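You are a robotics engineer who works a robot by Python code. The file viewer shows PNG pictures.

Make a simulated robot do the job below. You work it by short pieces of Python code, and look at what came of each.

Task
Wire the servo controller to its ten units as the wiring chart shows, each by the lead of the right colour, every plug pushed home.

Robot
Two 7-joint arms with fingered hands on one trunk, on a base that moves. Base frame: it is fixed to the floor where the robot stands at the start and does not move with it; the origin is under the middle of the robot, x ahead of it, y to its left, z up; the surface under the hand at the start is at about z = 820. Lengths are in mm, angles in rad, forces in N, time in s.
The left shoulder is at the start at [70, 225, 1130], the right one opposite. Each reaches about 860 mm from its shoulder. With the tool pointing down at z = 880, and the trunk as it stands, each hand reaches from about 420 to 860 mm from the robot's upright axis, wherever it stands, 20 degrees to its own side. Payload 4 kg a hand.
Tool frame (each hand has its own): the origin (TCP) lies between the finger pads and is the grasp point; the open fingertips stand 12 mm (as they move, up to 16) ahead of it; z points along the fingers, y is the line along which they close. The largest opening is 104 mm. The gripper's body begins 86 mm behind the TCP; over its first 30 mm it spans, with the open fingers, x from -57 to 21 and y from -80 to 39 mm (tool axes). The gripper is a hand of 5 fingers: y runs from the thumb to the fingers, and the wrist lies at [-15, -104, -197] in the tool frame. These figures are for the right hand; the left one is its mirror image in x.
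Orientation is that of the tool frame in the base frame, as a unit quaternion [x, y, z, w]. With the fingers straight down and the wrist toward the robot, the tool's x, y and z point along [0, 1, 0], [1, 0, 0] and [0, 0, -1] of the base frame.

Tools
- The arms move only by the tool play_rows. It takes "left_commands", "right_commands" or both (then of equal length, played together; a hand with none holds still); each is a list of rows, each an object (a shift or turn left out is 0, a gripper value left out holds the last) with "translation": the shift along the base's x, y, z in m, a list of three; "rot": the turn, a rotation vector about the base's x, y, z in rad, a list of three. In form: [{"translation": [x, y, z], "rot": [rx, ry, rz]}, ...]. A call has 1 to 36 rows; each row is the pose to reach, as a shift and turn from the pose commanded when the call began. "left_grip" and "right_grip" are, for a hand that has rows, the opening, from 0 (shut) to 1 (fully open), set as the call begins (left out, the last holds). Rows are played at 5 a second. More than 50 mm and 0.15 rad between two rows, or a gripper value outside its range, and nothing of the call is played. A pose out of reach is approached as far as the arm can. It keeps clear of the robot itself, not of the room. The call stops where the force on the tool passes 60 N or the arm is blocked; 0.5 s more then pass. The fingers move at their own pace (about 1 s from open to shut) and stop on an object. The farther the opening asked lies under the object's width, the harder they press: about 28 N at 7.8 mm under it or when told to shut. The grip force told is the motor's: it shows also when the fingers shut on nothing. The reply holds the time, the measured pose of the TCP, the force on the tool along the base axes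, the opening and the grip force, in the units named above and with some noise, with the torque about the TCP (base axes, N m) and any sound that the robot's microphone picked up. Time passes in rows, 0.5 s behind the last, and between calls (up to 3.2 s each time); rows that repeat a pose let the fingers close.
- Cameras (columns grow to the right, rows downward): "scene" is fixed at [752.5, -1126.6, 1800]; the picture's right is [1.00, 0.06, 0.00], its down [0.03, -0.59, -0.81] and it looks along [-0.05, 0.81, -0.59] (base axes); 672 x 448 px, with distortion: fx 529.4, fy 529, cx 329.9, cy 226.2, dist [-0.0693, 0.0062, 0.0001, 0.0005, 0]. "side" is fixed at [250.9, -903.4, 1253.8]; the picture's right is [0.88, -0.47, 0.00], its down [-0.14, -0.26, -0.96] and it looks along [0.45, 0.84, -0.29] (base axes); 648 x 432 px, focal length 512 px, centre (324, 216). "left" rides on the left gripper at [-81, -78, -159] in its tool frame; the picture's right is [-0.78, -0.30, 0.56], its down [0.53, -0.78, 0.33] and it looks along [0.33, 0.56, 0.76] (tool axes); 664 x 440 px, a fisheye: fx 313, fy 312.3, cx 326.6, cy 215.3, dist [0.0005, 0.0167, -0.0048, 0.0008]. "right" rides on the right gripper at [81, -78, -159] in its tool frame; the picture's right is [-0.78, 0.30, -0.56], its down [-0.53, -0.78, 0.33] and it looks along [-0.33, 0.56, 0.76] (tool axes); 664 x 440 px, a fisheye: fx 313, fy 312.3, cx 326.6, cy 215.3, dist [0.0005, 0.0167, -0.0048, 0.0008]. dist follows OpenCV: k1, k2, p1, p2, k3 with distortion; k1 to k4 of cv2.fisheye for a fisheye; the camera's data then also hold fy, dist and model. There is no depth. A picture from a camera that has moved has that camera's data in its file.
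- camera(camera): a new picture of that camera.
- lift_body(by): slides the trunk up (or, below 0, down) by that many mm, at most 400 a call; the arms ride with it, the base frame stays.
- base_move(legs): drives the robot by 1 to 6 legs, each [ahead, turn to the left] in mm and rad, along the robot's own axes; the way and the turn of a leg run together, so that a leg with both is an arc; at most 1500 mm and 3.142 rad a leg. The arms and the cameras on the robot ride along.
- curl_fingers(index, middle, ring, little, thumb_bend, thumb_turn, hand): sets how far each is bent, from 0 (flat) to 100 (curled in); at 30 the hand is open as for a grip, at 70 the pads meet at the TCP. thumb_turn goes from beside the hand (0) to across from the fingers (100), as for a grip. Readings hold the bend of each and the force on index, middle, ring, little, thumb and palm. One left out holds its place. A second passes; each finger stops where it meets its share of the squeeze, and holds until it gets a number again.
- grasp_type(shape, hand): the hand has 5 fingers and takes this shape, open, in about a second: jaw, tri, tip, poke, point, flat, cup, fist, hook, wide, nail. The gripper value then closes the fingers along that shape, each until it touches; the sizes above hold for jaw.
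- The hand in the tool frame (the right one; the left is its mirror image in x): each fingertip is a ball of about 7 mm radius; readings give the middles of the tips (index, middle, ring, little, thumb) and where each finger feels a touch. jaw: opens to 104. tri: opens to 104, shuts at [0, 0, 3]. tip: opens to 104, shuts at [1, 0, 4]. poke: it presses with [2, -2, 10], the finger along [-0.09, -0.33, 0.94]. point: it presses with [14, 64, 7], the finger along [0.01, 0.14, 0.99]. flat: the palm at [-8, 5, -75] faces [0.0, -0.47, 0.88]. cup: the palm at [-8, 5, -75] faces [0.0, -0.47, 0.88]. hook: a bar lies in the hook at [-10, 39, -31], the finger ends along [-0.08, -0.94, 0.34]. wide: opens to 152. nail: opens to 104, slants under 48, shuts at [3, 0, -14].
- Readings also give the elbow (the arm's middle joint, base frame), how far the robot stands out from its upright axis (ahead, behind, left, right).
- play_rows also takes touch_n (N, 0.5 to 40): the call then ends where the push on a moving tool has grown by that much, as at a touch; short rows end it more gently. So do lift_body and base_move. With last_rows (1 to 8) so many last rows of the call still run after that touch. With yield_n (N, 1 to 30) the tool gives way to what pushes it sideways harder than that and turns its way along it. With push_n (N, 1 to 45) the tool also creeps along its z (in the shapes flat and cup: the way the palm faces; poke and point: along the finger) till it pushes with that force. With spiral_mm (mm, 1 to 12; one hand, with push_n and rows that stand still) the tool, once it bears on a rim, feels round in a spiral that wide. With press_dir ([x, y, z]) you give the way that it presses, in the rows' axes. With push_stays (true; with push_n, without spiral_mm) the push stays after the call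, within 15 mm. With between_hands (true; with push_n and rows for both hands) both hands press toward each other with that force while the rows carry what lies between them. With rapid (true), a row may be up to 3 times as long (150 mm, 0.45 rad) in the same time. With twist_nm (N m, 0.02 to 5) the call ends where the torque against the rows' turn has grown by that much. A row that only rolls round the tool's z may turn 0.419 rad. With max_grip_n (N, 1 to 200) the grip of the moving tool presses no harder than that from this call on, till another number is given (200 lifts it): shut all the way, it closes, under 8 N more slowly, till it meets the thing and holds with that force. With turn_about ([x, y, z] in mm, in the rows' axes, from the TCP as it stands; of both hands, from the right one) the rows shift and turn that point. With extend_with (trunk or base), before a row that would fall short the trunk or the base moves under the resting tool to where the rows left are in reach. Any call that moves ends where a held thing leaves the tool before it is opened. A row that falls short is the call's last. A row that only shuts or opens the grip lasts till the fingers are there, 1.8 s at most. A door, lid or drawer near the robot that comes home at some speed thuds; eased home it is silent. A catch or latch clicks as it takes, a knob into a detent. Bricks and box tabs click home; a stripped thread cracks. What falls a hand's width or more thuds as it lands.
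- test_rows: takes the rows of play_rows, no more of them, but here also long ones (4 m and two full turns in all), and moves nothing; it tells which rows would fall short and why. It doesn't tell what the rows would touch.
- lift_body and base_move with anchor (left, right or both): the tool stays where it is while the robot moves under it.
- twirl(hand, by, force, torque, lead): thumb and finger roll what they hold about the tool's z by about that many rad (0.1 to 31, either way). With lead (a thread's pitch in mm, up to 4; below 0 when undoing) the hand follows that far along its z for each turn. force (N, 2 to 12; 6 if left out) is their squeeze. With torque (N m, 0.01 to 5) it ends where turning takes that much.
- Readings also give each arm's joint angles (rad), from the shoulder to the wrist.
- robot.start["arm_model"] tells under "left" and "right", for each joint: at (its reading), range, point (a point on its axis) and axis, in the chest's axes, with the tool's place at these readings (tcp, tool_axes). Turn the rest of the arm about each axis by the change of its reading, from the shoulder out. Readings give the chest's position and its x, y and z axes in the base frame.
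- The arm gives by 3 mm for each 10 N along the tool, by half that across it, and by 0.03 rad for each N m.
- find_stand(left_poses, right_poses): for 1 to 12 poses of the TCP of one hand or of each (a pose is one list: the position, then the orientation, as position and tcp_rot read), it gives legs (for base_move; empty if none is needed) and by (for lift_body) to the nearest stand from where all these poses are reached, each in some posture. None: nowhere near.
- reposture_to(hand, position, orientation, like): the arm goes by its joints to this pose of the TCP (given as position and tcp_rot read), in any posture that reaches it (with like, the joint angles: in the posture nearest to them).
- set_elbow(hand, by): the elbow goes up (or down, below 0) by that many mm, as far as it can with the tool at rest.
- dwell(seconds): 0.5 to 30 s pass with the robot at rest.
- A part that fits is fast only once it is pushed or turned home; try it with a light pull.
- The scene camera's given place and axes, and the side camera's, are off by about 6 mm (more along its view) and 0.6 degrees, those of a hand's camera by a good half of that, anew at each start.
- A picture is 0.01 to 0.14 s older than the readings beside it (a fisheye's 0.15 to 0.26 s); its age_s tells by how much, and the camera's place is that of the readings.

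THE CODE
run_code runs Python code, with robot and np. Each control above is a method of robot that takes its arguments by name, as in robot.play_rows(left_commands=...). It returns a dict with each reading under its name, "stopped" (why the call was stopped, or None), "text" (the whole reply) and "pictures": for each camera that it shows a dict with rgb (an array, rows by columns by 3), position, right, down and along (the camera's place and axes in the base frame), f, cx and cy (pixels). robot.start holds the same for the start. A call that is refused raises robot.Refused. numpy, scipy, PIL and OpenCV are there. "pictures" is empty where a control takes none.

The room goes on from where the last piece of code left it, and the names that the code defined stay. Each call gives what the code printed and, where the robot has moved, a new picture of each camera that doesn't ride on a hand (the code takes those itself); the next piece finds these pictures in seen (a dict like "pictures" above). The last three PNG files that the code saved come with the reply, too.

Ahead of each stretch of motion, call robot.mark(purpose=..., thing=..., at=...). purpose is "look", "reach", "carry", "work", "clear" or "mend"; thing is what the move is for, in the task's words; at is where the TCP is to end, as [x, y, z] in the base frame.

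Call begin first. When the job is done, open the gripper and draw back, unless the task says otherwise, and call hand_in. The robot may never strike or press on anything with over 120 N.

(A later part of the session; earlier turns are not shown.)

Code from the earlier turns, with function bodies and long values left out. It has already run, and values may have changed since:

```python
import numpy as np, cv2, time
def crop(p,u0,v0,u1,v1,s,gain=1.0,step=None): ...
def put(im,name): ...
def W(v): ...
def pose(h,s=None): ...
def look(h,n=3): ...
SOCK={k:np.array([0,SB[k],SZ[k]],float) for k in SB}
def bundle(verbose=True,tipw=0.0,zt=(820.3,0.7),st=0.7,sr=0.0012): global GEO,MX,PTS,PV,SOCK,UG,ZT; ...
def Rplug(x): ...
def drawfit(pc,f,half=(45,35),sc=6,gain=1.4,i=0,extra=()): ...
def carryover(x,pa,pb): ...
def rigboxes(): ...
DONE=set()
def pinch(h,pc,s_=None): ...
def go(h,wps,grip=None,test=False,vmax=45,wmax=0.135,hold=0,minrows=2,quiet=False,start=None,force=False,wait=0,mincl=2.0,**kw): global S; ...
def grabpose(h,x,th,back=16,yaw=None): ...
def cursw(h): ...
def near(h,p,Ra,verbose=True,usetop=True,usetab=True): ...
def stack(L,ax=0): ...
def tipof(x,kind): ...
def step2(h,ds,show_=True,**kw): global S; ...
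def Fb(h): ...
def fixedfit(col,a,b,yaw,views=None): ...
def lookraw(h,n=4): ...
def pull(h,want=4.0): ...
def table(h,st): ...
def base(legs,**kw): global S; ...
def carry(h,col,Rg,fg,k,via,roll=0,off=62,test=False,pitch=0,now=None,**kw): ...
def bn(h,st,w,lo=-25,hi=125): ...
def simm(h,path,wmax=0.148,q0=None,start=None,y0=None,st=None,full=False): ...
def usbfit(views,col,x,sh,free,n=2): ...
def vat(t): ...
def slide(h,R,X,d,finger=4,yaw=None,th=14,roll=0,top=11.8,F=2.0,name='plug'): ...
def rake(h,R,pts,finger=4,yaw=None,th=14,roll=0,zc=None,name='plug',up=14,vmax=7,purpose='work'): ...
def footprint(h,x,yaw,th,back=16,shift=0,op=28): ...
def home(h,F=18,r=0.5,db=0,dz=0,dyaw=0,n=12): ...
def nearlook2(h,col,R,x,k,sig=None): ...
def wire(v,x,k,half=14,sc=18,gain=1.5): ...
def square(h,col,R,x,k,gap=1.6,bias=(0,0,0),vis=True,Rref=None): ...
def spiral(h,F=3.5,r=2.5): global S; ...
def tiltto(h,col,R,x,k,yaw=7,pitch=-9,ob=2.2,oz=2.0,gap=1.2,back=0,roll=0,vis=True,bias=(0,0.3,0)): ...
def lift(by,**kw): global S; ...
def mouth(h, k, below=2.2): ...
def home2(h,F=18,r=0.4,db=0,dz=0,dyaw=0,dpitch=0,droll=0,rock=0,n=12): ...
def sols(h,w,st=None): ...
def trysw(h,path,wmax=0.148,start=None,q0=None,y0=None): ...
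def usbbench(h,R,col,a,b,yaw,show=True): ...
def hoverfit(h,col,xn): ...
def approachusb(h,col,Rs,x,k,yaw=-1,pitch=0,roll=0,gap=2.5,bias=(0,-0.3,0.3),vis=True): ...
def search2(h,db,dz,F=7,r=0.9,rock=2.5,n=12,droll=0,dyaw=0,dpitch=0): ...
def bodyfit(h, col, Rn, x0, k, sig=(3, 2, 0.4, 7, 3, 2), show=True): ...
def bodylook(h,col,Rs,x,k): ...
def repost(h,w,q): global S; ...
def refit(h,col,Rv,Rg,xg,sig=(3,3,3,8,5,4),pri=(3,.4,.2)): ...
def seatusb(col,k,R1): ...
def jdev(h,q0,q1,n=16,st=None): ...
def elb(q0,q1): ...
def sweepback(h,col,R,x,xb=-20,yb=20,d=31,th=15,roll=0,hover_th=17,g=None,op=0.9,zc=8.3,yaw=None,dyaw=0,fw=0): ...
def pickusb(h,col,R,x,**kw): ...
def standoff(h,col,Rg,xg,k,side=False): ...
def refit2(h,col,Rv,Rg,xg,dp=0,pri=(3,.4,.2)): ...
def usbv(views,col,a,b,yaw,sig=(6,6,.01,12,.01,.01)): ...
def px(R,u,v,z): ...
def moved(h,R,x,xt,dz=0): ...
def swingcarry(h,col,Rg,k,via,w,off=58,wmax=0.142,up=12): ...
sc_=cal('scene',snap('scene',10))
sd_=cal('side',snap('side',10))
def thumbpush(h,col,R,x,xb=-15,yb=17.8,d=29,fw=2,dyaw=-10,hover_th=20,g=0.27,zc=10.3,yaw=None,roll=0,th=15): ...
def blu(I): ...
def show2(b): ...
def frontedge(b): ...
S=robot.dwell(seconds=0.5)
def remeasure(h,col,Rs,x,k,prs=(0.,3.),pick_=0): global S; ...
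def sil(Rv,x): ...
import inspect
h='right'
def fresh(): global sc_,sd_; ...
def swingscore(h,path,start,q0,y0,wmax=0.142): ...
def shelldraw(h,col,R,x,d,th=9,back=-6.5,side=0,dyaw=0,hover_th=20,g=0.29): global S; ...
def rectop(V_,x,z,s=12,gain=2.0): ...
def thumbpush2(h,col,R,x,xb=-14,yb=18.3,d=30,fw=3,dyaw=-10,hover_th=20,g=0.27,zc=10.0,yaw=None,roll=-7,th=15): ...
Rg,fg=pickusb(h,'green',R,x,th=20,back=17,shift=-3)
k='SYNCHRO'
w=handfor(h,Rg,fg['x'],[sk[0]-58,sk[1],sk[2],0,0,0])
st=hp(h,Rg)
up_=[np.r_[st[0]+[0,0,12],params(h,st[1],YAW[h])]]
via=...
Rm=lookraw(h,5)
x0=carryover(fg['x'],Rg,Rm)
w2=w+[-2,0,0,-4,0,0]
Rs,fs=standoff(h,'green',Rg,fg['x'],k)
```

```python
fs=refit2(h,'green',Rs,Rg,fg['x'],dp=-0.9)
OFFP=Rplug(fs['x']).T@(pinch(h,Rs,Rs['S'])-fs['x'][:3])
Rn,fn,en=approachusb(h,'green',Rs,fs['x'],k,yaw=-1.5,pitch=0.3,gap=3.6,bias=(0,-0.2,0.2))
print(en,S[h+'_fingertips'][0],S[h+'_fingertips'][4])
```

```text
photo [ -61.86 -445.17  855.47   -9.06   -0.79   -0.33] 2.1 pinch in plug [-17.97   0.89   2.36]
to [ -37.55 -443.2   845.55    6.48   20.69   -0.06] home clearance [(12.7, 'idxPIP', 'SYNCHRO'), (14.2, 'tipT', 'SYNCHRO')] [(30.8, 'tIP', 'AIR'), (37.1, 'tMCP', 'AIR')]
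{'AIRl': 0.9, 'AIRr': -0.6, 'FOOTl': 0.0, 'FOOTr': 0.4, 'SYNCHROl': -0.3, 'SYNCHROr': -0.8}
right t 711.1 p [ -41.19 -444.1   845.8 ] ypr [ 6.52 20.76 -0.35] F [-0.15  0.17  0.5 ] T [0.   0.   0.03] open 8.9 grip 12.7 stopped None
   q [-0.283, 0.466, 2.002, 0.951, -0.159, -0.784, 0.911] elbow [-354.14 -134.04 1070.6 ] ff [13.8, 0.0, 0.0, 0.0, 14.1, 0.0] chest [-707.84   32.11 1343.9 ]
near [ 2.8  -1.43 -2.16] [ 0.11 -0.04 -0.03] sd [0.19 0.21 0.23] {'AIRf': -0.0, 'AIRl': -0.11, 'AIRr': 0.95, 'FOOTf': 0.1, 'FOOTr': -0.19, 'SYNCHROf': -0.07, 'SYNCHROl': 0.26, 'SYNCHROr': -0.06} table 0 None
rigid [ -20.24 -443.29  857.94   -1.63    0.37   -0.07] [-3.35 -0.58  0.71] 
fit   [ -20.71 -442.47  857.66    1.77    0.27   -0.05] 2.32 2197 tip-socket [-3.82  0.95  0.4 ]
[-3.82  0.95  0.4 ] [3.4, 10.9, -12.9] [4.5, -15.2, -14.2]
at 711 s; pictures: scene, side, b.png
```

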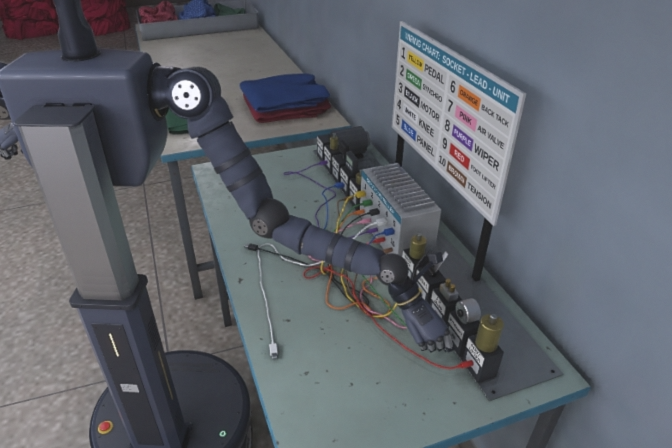

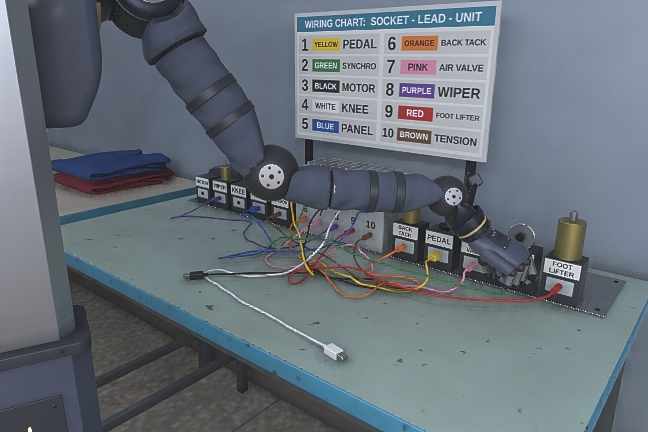

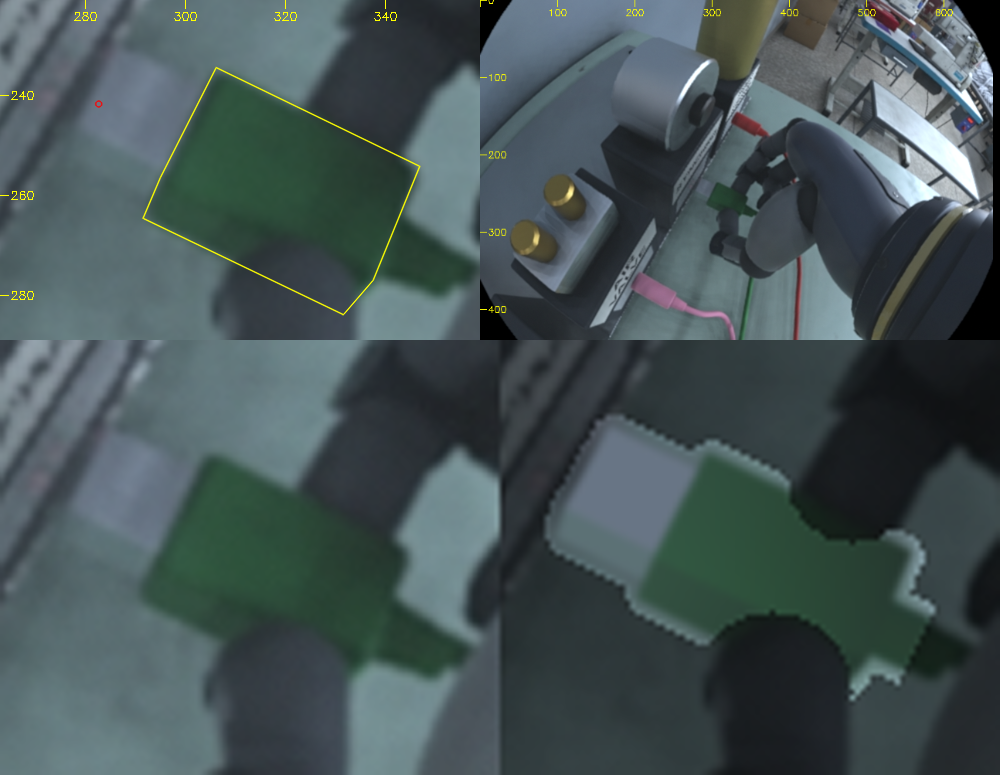

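```python
robot.mark(purpose='work',thing='push the green plug into the SYNCHRO socket',at=W(pose(h)[0]+[15,0,0]).tolist())
def feel2(h,e,dyaw=0,depth=4.5,touch=3.5):
    c=np.array([0,-e[1]-np.radians(dyaw)*30,-e[2],dyaw]); g=-e[0]; a0=max(0,g-1.6)
    ds=[c*.6+[a0*.5,0,0,0],c+[a0,0,0,0]]+[c+[a,0,0,0] for a in np.arange(a0+1,g+depth+1.5,1.0)]; ds+=[ds[-1]]*2
    return step2(h,ds,touch_n=touch)
feel2(h,np.array([-3.8,0.9,0.25]),dyaw=-2)
Rn2,f2,e2=bodylook(h,'green',Rn,fn['x'],k); mouth(h,k)
```

```text
right t 713.4 p [ -33.59 -442.33  845.9 ] ypr [ 4.52 20.96 -0.15] F [-1.56  0.66  0.2 ] T [-0.01 -0.04  0.01] open 9.2 grip 25.2 stopped stopped in row 8 (right hand): the force on the tool changed by as much as was asked; the commanded pose now lies on the row's line, as far along as the tool got
   q [-0.272, 0.49, 2.004, 0.92, -0.215, -0.78, 0.967] elbow [-343.37 -130.68 1075.3 ] ff [24.5, 0.1, 0.1, 0.0, 24.9, 0.0] chest [-707.56   31.99 1343.4 ]
   tips [3.4, 10.9, -12.9] [1.3, -13.8, -14.8] [[0.6, 8.2, -9.6], None, None, None, [-0.2, -8.5, -10.0]]
   >> stopped in row 8 (right hand): the force on the tool changed by as much as was asked; the commanded pose now lies on the row's line, as far along as the tool got
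rigid tip-socket [ 2.22 -1.05 -1.4 ]
body [ -16.66 -442.28  855.21    7.72   -0.14    0.98] sd [0.05 0.11 0.22 0.24 0.44 0.92] 2.09 tip-socket [ 0.12  2.38 -2.13] pinch in plug [-17.43   1.38   2.62]
   F [-1.56  0.66  0.2 ] mouth moment [  1. -17. -11.] (+b: socket wants nose down; +z: wants nose left)
at 713 s; pictures: scene, side, b.png
```

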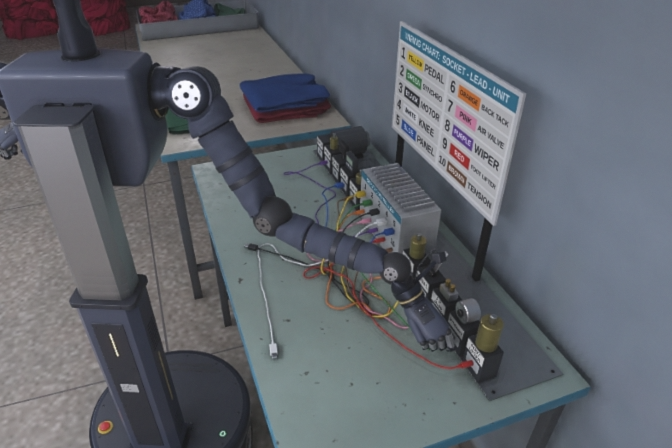

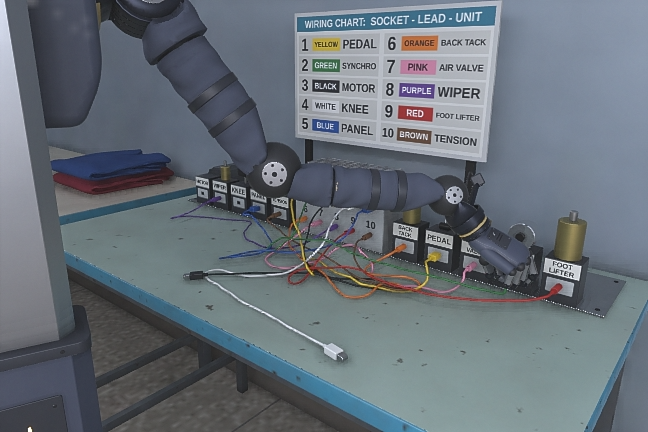

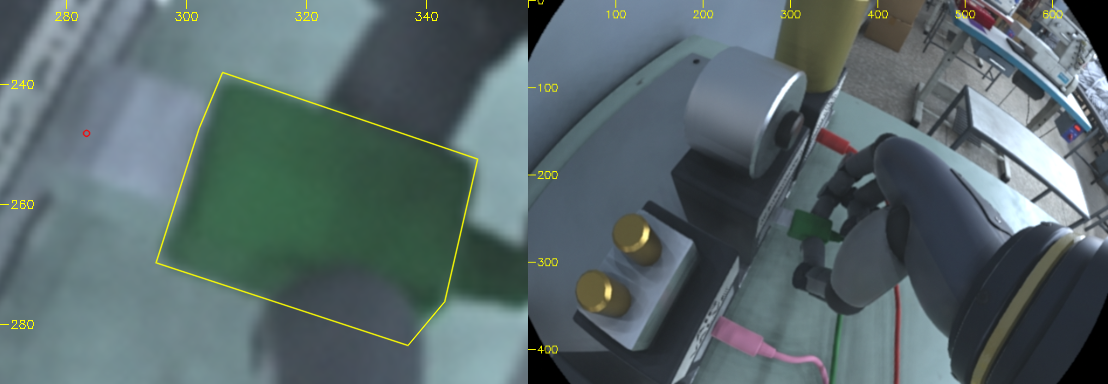

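```python
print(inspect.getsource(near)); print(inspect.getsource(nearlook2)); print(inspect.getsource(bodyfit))
P=look(h,6); Rq=near(h,P,Rs); Rq['S']=P['S']
x0=carryover(fn['x'],Rn,Rq); print('rigid',x0,tipof(x0,'usb')-SOCK[k]); fq,eq=bodyfit(h,'green',Rq,x0,k)
put(crop(Rq,200,150,400,330,5,1.8,20),'a.png')
```

```text
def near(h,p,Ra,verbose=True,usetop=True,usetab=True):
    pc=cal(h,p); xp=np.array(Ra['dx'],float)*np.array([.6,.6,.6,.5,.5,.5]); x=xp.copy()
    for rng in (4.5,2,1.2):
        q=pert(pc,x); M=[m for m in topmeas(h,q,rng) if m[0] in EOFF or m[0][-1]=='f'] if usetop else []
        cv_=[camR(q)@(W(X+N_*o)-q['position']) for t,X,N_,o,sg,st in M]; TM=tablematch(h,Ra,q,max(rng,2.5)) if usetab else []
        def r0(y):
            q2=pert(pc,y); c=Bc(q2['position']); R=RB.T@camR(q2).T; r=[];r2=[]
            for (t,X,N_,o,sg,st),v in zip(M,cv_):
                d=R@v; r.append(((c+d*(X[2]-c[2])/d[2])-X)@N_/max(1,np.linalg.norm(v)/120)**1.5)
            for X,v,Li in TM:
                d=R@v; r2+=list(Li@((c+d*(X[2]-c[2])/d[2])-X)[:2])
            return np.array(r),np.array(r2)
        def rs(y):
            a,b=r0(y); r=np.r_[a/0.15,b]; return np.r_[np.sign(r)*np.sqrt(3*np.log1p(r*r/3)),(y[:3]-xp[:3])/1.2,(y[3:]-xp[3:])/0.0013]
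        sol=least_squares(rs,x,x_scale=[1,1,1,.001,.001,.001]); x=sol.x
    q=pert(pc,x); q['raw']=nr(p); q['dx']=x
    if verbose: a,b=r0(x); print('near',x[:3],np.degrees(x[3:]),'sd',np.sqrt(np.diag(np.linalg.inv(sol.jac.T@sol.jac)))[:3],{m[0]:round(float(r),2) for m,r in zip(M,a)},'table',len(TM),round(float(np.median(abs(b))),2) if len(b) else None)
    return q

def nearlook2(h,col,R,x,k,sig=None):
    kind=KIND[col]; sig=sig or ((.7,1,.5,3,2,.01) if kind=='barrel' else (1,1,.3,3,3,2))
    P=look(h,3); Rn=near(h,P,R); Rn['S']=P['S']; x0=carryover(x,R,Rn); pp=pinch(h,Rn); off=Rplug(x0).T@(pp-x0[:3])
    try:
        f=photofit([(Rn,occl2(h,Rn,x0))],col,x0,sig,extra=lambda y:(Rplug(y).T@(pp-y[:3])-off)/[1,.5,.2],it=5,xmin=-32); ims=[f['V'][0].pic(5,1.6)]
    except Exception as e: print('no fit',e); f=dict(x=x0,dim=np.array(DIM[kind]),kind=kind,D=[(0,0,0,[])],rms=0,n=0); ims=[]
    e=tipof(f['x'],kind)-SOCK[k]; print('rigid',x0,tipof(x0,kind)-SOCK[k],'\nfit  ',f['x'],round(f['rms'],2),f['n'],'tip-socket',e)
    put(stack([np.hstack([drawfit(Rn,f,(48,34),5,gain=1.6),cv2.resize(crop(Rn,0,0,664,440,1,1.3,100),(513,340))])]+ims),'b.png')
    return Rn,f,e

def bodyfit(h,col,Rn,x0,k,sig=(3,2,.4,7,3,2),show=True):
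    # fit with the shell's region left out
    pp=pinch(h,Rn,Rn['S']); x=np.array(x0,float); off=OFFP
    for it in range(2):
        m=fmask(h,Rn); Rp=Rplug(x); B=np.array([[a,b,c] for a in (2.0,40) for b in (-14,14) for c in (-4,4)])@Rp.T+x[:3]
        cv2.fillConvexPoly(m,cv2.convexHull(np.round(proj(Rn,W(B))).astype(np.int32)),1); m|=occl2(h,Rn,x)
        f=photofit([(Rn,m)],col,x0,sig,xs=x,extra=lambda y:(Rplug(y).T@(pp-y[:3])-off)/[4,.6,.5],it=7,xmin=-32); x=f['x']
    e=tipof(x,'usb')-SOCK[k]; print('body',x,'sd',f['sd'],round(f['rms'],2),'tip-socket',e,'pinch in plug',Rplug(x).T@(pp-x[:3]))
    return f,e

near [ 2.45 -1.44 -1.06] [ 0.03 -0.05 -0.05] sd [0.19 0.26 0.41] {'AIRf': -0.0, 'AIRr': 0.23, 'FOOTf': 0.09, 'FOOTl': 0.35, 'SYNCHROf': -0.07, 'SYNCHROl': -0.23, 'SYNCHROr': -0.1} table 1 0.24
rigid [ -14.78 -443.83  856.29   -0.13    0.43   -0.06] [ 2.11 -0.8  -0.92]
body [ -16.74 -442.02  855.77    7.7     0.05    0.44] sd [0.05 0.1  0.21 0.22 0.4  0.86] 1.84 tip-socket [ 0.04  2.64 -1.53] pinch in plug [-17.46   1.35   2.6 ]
at 713 s; pictures: a.png
```

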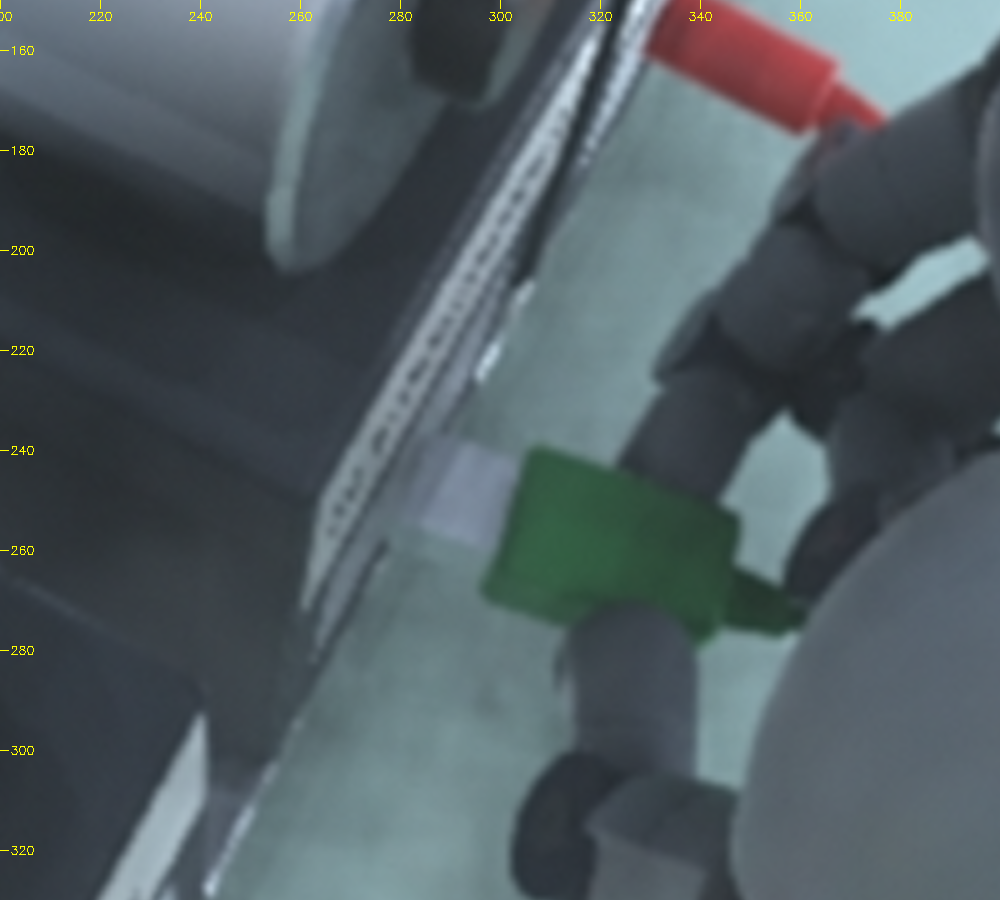

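```python
step2(h,[[-1.6,0,0.3,-1.5],[-2.6,0,0.9,-4],[-2.6,0,0.9,-4],[-2.6,0,0.9,-4]])
P=look(h,6); Rq2=near(h,P,Rs); Rq2['S']=P['S']
x0=carryover(fq['x'],Rq,Rq2); print('rigid',x0,tipof(x0,'usb')-SOCK[k]); fq2,eq2=bodyfit(h,'green',Rq2,x0,k)
put(drawfit(Rq2,fq2,(54,40),7,gain=1.9),'a.png')
```

```text
right t 714.5 p [ -36.02 -443.69  846.3 ] ypr [ 0.57 20.81 -0.1 ] F [-0.96  0.3  -0.1 ] T [ 0.01 -0.03  0.  ] open 9.2 grip 12.7 stopped None
   q [-0.248, 0.499, 2.012, 0.929, -0.298, -0.81, 1.054] elbow [-342.61 -126.33 1072.4 ] ff [14.1, 0.0, 0.0, 0.1, 14.4, 0.0] chest [-707.27   31.65 1343.4 ]
   tips [3.4, 10.9, -12.9] [2.9, -15.0, -13.9] [[1.9, 7.1, -12.4], None, None, None, [2.0, -10.2, -11.5]]
near [ 2.4  -1.5  -2.16] [ 0.07 -0.07 -0.09] sd [0.18 0.23 0.41] {'AIRf': -0.01, 'AIRr': 0.22, 'FOOTf': 0.03, 'FOOTl': 0.5, 'SYNCHROf': -0.04, 'SYNCHROl': -0.09, 'SYNCHROr': -0.11} table 2 0.49
rigid [ -18.69 -442.73  856.37    3.72   -0.11    0.68] [-1.83  1.1  -0.96]
body [ -17.85 -443.28  856.21    1.35   -0.07    1.36] sd [0.05 0.12 0.23 0.24 0.41 0.89] 2.01 tip-socket [-0.96  0.06 -1.11] pinch in plug [-17.39   1.81   2.59]
at 714 s; pictures: scene, side, a.png
```

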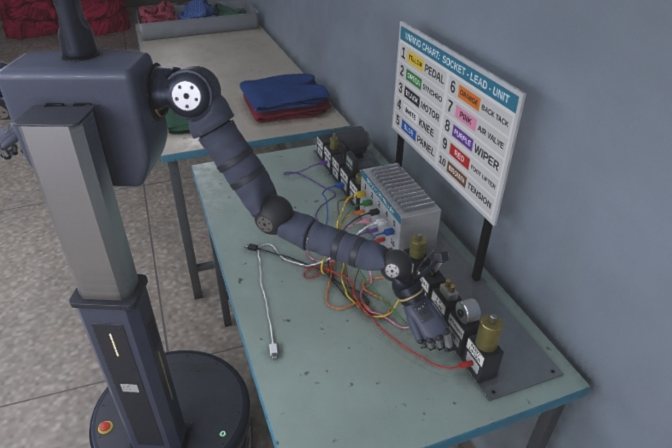

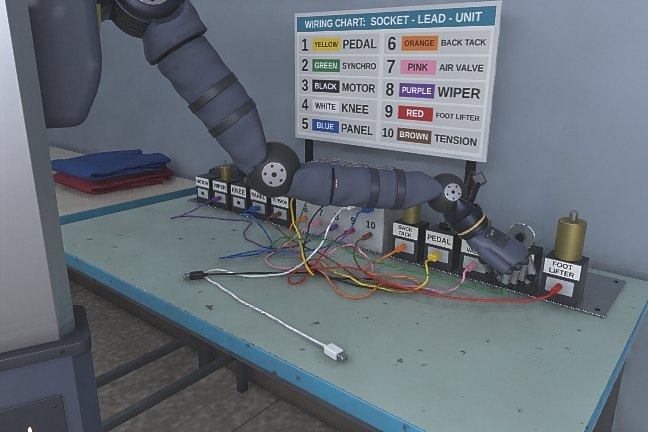

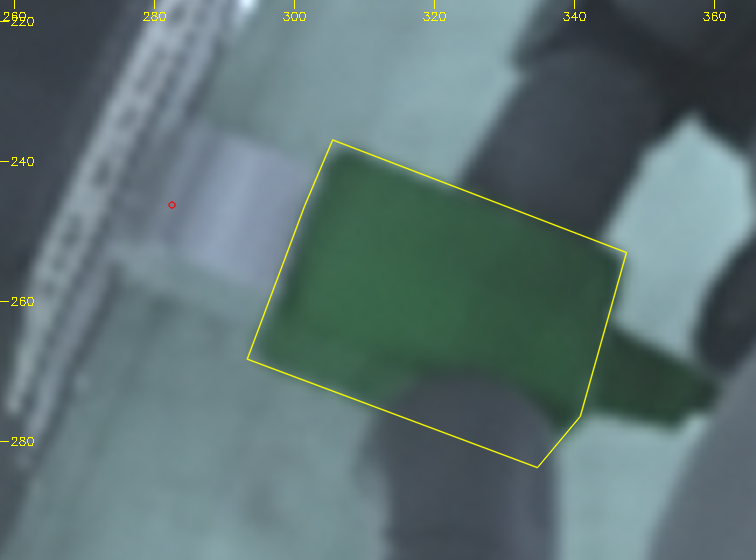

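```python
search2(h,0.1,0.8,F=5.5,r=0.8,rock=2,n=11,dyaw=-1)
Rn3,f3,e3=bodylook(h,'green',Rq2,fq2['x'],k); mouth(h,k)
```

```text
right t 717.0 p [ -28.88 -443.25  846.6 ] ypr [-0.53 20.63  0.37] F [-3.37 -0.52 -0.4 ] T [ 0.   -0.07  0.01] open 8.8 grip 27.8 stopped None
   q [-0.248, 0.531, 2.012, 0.885, -0.332, -0.812, 1.094] elbow [-332.41 -126.86 1076.5 ] ff [25.3, 0.0, 0.1, 0.0, 25.5, 0.0] chest [-707.72   31.62 1343.4 ]
   tips [4.2, 11.5, -13.7] [3.4, -15.2, -14.9] [[1.6, 7.9, -10.9], None, None, None, [1.1, -9.1, -11.4]]
rigid tip-socket [ 5.8  -2.   -0.73]
body [ -11.47 -444.71  856.05    1.15   -3.48    4.85] sd [0.04 0.09 0.17 0.22 0.39 0.73] 1.77 tip-socket [ 5.4  -1.42 -1.99] pinch in plug [-16.95   1.71   3.18]
   F [-3.37 -0.52 -0.4 ] mouth moment [ -2. -34.  17.] (+b: socket wants nose down; +z: wants nose left)
at 717 s; pictures: scene, side, b.png
```

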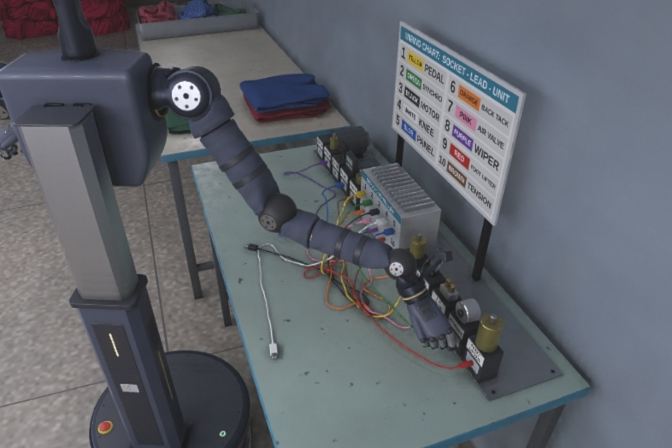

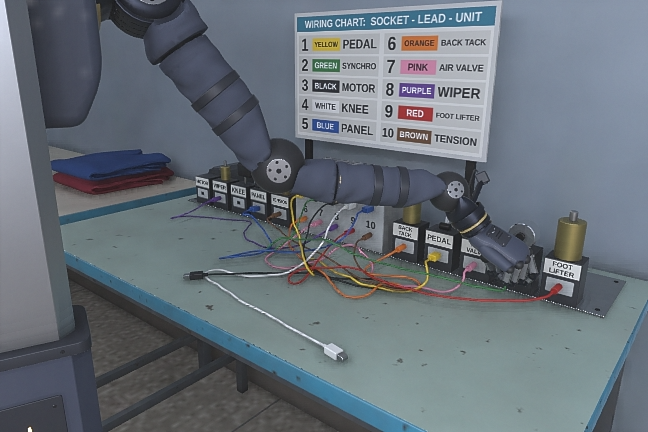

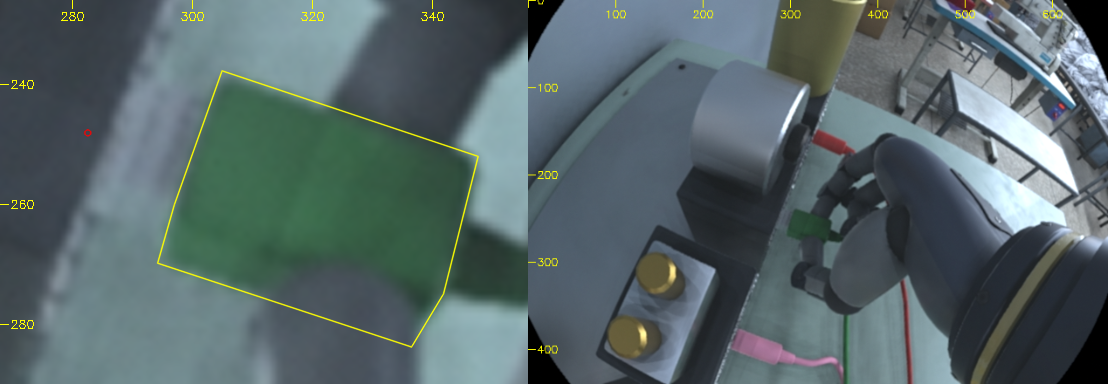

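```python
ok=home2(h,F=18,r=0.3,db=0.3,dz=-0.2,dyaw=-1.5,rock=1.5,n=13); print('snap',ok)
Rn4,f4,e4=bodylook(h,'green',Rn3,f3['x'],k); mouth(h,k)
```

```text
right t 719.9 p [ -20.01 -443.1   846.5 ] ypr [-2.36 20.52  0.13] F [-18.24   0.79   0.4 ] T [-0.   -0.21 -0.08] open 8.7 grip 28.4 stopped None
   q [-0.248, 0.576, 2.005, 0.812, -0.394, -0.798, 1.169] elbow [-320.58 -128.94 1084.5 ] ff [26.6, 0.0, 0.1, 0.0, 28.2, 0.0] chest [-712.3    31.07 1344.2 ]
   tips [3.7, 11.9, -13.0] [1.1, -13.6, -14.9] [[1.3, 7.8, -10.6], None, None, None, [-0.9, -9.4, -11.4]]
   >> heard: snap
snap True
rigid tip-socket [14.3  -1.72 -2.27]
body [  -4.69 -444.7   855.78    1.01   -1.19    3.94] sd [0.07 0.14 0.26 0.39 0.73 1.13] 1.99 tip-socket [12.2  -1.44 -1.78] pinch in plug [-15.88   1.15   3.12]
   F [-17.55   0.94   0.67] mouth moment [  10.    9. -110.] (+b: socket wants nose down; +z: wants nose left)
at 720 s; pictures: scene, side, b.png
```

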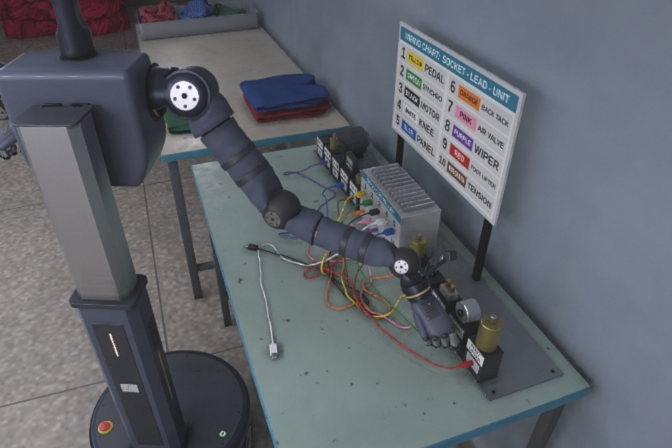

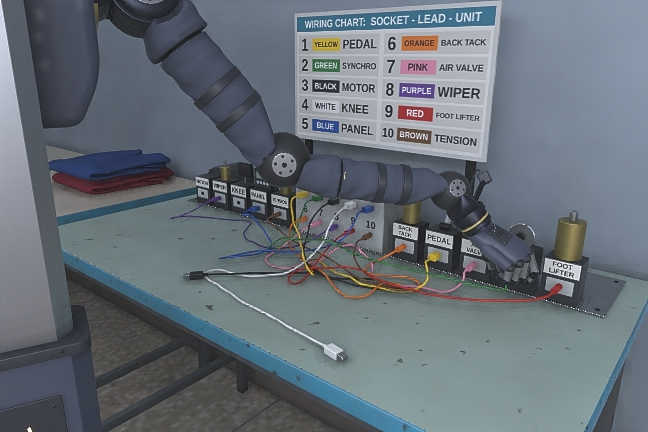

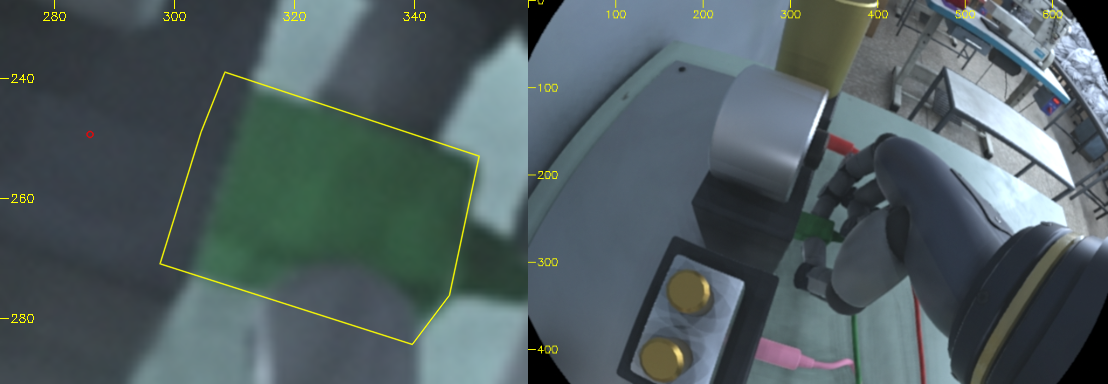

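```python
pull(h,4.4)
Rn5,f5,e5=bodylook(h,'green',Rn3,f3['x'],k)
fresh()
fW=fixedfit('white',-408,-324.6,261); fK=fixedfit('black',-368,92,132)
xW=fW['x'].copy(); xK=fK['x'].copy()
def homew(k_,th=21,off=0):
    xs=np.r_[SOCK[k_]-[0.7+off,0,0],0,0,0]; wh=grabpose(h,xs,th,18); wh[2]+=xs[2]-ZT-6.2; return wh
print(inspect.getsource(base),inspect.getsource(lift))
for hd in (53,68,78,88):
  for b_ in (31,130,230,330):
    a_=-708+(b_-31)*np.cos(np.radians((hd+68)/2))*0
    for z_ in (1250,1344):
        st_=(a_,b_,hd,z_)
        print(hd,b_,z_,'W2',bn(h,st_,grabpose(h,xW,21,18),lo=20),'K2',bn(h,st_,grabpose(h,xK,21,18),lo=0),bn(h,st_,grabpose(h,xK,21,18)+[0,0,60,0,0,0],lo=0),'KNEE',bn(h,st_,homew('KNEE'),lo=-10),bn(h,st_,homew('KNEE',off=58),lo=-10),'MOTOR',bn(h,st_,homew('MOTOR'),lo=-10),bn(h,st_,homew('MOTOR',off=58),lo=-10))
```

```text
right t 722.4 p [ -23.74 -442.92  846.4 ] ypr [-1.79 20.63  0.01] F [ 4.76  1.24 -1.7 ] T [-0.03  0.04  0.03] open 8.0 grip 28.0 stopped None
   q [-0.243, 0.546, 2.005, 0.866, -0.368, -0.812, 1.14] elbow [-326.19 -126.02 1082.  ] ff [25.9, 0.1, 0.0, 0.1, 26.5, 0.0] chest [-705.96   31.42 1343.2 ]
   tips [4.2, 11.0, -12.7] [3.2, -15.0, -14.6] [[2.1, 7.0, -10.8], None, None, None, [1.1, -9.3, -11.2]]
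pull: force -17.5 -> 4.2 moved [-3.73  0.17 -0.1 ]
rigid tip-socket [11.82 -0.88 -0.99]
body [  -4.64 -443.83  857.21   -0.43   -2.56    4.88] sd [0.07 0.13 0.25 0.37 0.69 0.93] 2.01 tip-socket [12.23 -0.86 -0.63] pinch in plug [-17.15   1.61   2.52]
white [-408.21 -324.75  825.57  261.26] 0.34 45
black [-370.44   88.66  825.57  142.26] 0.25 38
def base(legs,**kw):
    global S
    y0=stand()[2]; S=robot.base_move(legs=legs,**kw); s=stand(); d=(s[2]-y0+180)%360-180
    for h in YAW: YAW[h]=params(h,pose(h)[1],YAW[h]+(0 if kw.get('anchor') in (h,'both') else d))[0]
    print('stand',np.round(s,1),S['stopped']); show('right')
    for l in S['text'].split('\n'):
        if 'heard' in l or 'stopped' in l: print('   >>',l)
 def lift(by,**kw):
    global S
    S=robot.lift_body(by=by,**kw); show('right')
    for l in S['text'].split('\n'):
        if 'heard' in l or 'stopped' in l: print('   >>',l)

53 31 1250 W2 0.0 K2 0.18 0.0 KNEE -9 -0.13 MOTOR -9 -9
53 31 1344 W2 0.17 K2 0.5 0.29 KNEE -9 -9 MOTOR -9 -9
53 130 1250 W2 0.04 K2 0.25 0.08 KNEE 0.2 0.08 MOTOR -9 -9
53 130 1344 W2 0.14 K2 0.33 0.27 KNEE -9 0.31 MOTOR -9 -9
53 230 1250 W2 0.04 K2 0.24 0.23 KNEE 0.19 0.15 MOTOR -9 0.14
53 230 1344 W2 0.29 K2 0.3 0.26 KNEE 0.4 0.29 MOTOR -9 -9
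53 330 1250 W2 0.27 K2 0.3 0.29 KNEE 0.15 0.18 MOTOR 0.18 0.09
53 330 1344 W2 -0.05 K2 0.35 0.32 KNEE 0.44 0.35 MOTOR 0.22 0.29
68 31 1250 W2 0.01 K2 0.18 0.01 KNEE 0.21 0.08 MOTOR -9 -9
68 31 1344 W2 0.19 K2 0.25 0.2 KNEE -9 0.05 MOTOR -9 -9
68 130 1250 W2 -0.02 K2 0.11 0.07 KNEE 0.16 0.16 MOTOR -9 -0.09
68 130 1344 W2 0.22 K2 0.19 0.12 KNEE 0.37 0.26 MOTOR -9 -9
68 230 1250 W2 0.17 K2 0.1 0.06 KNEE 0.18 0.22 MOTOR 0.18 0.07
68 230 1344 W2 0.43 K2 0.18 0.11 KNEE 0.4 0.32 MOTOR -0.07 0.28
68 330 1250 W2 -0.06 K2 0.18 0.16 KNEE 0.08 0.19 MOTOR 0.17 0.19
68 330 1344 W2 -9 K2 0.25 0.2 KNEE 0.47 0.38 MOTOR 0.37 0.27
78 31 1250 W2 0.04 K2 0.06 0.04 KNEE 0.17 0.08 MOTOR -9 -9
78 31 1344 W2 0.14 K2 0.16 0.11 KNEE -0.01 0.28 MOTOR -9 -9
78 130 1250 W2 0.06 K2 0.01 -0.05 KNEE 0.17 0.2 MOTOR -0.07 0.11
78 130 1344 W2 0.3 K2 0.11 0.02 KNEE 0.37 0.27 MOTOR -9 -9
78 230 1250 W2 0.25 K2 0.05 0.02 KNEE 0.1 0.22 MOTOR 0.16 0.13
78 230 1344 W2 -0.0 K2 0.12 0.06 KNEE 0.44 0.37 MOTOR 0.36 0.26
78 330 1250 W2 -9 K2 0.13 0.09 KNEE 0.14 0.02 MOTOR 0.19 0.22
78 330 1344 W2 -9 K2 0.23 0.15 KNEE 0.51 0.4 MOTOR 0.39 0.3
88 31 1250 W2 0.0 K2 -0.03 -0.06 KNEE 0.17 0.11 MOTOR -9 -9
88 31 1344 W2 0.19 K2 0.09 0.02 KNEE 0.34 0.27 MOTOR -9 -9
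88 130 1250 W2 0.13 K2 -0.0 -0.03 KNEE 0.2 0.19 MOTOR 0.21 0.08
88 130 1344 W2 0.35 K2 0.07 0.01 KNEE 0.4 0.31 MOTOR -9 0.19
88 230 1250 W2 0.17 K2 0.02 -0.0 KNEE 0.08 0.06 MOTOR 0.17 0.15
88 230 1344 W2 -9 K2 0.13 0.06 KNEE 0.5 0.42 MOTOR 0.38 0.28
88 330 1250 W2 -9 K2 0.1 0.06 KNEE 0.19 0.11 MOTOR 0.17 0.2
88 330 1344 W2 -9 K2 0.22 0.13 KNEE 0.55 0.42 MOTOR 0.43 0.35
at 722 s; pictures: scene, side, b.png
```

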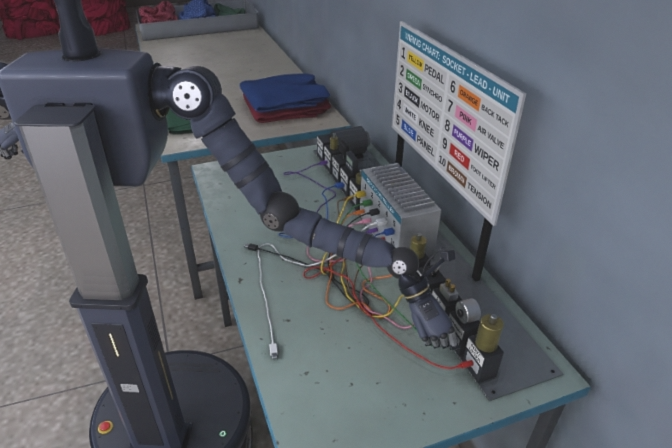

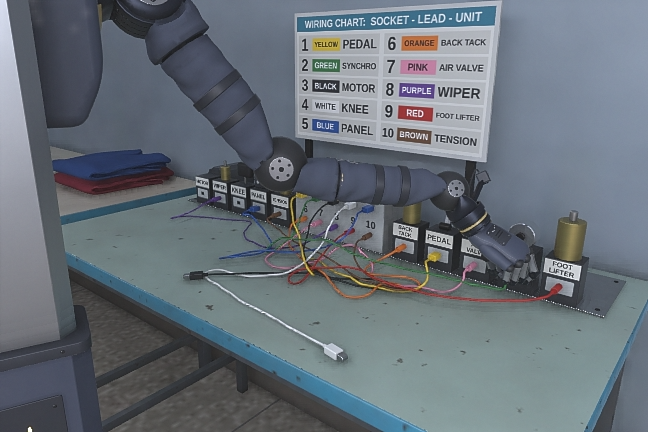

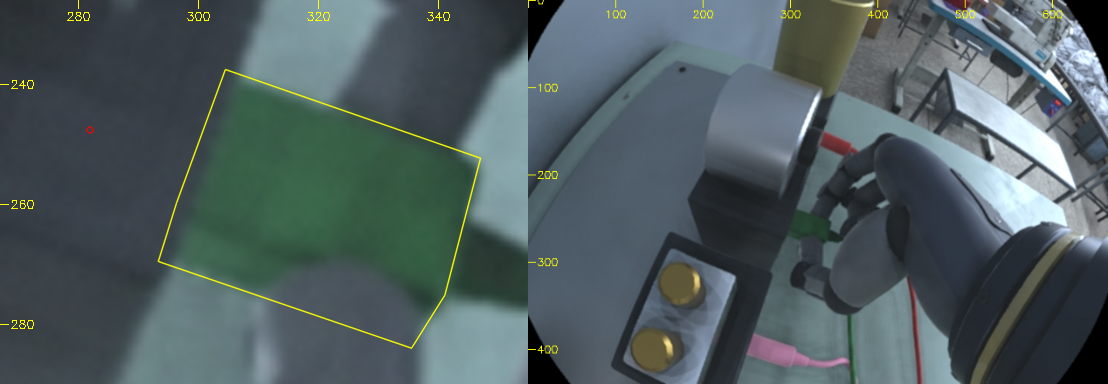

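```python
DONE.add('SYNCHRO')
print([l for l in S['text'].split('\n') if not l.startswith(('left_','right_'))])
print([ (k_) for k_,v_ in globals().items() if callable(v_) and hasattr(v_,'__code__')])
print([b_ for b_ in rigboxes() if b_[0] in ('table','MOTOR','MOTORtop','KNEE','KNEEtop')])
put(stack([crop(sc_,60,120,330,448,3,1.4,50),crop(sd_,0,180,330,432,3,1.8,50)],1),'a.png')
```

```text
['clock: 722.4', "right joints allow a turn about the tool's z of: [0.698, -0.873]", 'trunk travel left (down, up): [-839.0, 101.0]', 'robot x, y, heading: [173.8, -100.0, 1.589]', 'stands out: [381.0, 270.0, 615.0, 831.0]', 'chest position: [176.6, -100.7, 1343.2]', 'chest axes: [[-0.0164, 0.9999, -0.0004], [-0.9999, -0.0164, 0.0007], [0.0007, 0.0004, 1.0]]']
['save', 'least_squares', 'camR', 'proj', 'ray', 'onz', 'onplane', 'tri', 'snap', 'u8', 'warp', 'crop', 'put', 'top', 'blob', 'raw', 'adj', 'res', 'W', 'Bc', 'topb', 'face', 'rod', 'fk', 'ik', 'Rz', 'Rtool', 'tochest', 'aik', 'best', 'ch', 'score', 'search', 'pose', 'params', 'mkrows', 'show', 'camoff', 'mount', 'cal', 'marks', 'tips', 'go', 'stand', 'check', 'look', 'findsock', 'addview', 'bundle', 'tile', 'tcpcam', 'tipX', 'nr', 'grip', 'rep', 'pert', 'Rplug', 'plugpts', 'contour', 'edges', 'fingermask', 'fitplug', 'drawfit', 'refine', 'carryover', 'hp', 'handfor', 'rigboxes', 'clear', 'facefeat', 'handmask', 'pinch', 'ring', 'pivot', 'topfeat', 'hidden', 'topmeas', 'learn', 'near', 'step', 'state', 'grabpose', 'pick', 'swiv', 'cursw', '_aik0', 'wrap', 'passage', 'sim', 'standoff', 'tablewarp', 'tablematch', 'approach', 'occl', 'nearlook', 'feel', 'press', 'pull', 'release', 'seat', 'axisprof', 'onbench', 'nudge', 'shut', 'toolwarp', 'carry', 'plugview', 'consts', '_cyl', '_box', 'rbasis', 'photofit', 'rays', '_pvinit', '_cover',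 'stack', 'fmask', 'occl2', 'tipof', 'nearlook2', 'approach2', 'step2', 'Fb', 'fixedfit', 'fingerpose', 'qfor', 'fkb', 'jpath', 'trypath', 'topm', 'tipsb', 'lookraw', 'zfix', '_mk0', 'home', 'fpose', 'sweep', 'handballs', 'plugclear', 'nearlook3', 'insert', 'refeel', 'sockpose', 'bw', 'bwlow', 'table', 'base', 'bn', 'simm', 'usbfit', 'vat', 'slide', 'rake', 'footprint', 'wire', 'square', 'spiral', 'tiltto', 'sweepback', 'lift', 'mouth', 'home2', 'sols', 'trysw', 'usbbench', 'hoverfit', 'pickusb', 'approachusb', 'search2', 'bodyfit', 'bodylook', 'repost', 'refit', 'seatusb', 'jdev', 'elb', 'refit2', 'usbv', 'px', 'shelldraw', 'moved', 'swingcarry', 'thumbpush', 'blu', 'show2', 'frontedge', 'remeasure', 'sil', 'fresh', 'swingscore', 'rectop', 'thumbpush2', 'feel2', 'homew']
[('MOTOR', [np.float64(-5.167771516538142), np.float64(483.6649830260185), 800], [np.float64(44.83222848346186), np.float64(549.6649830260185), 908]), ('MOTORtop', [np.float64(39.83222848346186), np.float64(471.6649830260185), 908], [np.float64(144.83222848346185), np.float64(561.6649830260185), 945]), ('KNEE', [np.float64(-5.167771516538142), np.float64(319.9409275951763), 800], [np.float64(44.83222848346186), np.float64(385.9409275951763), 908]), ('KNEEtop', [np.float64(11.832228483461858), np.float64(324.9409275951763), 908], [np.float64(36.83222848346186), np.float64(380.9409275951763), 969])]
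at 722 s; pictures: a.png
```

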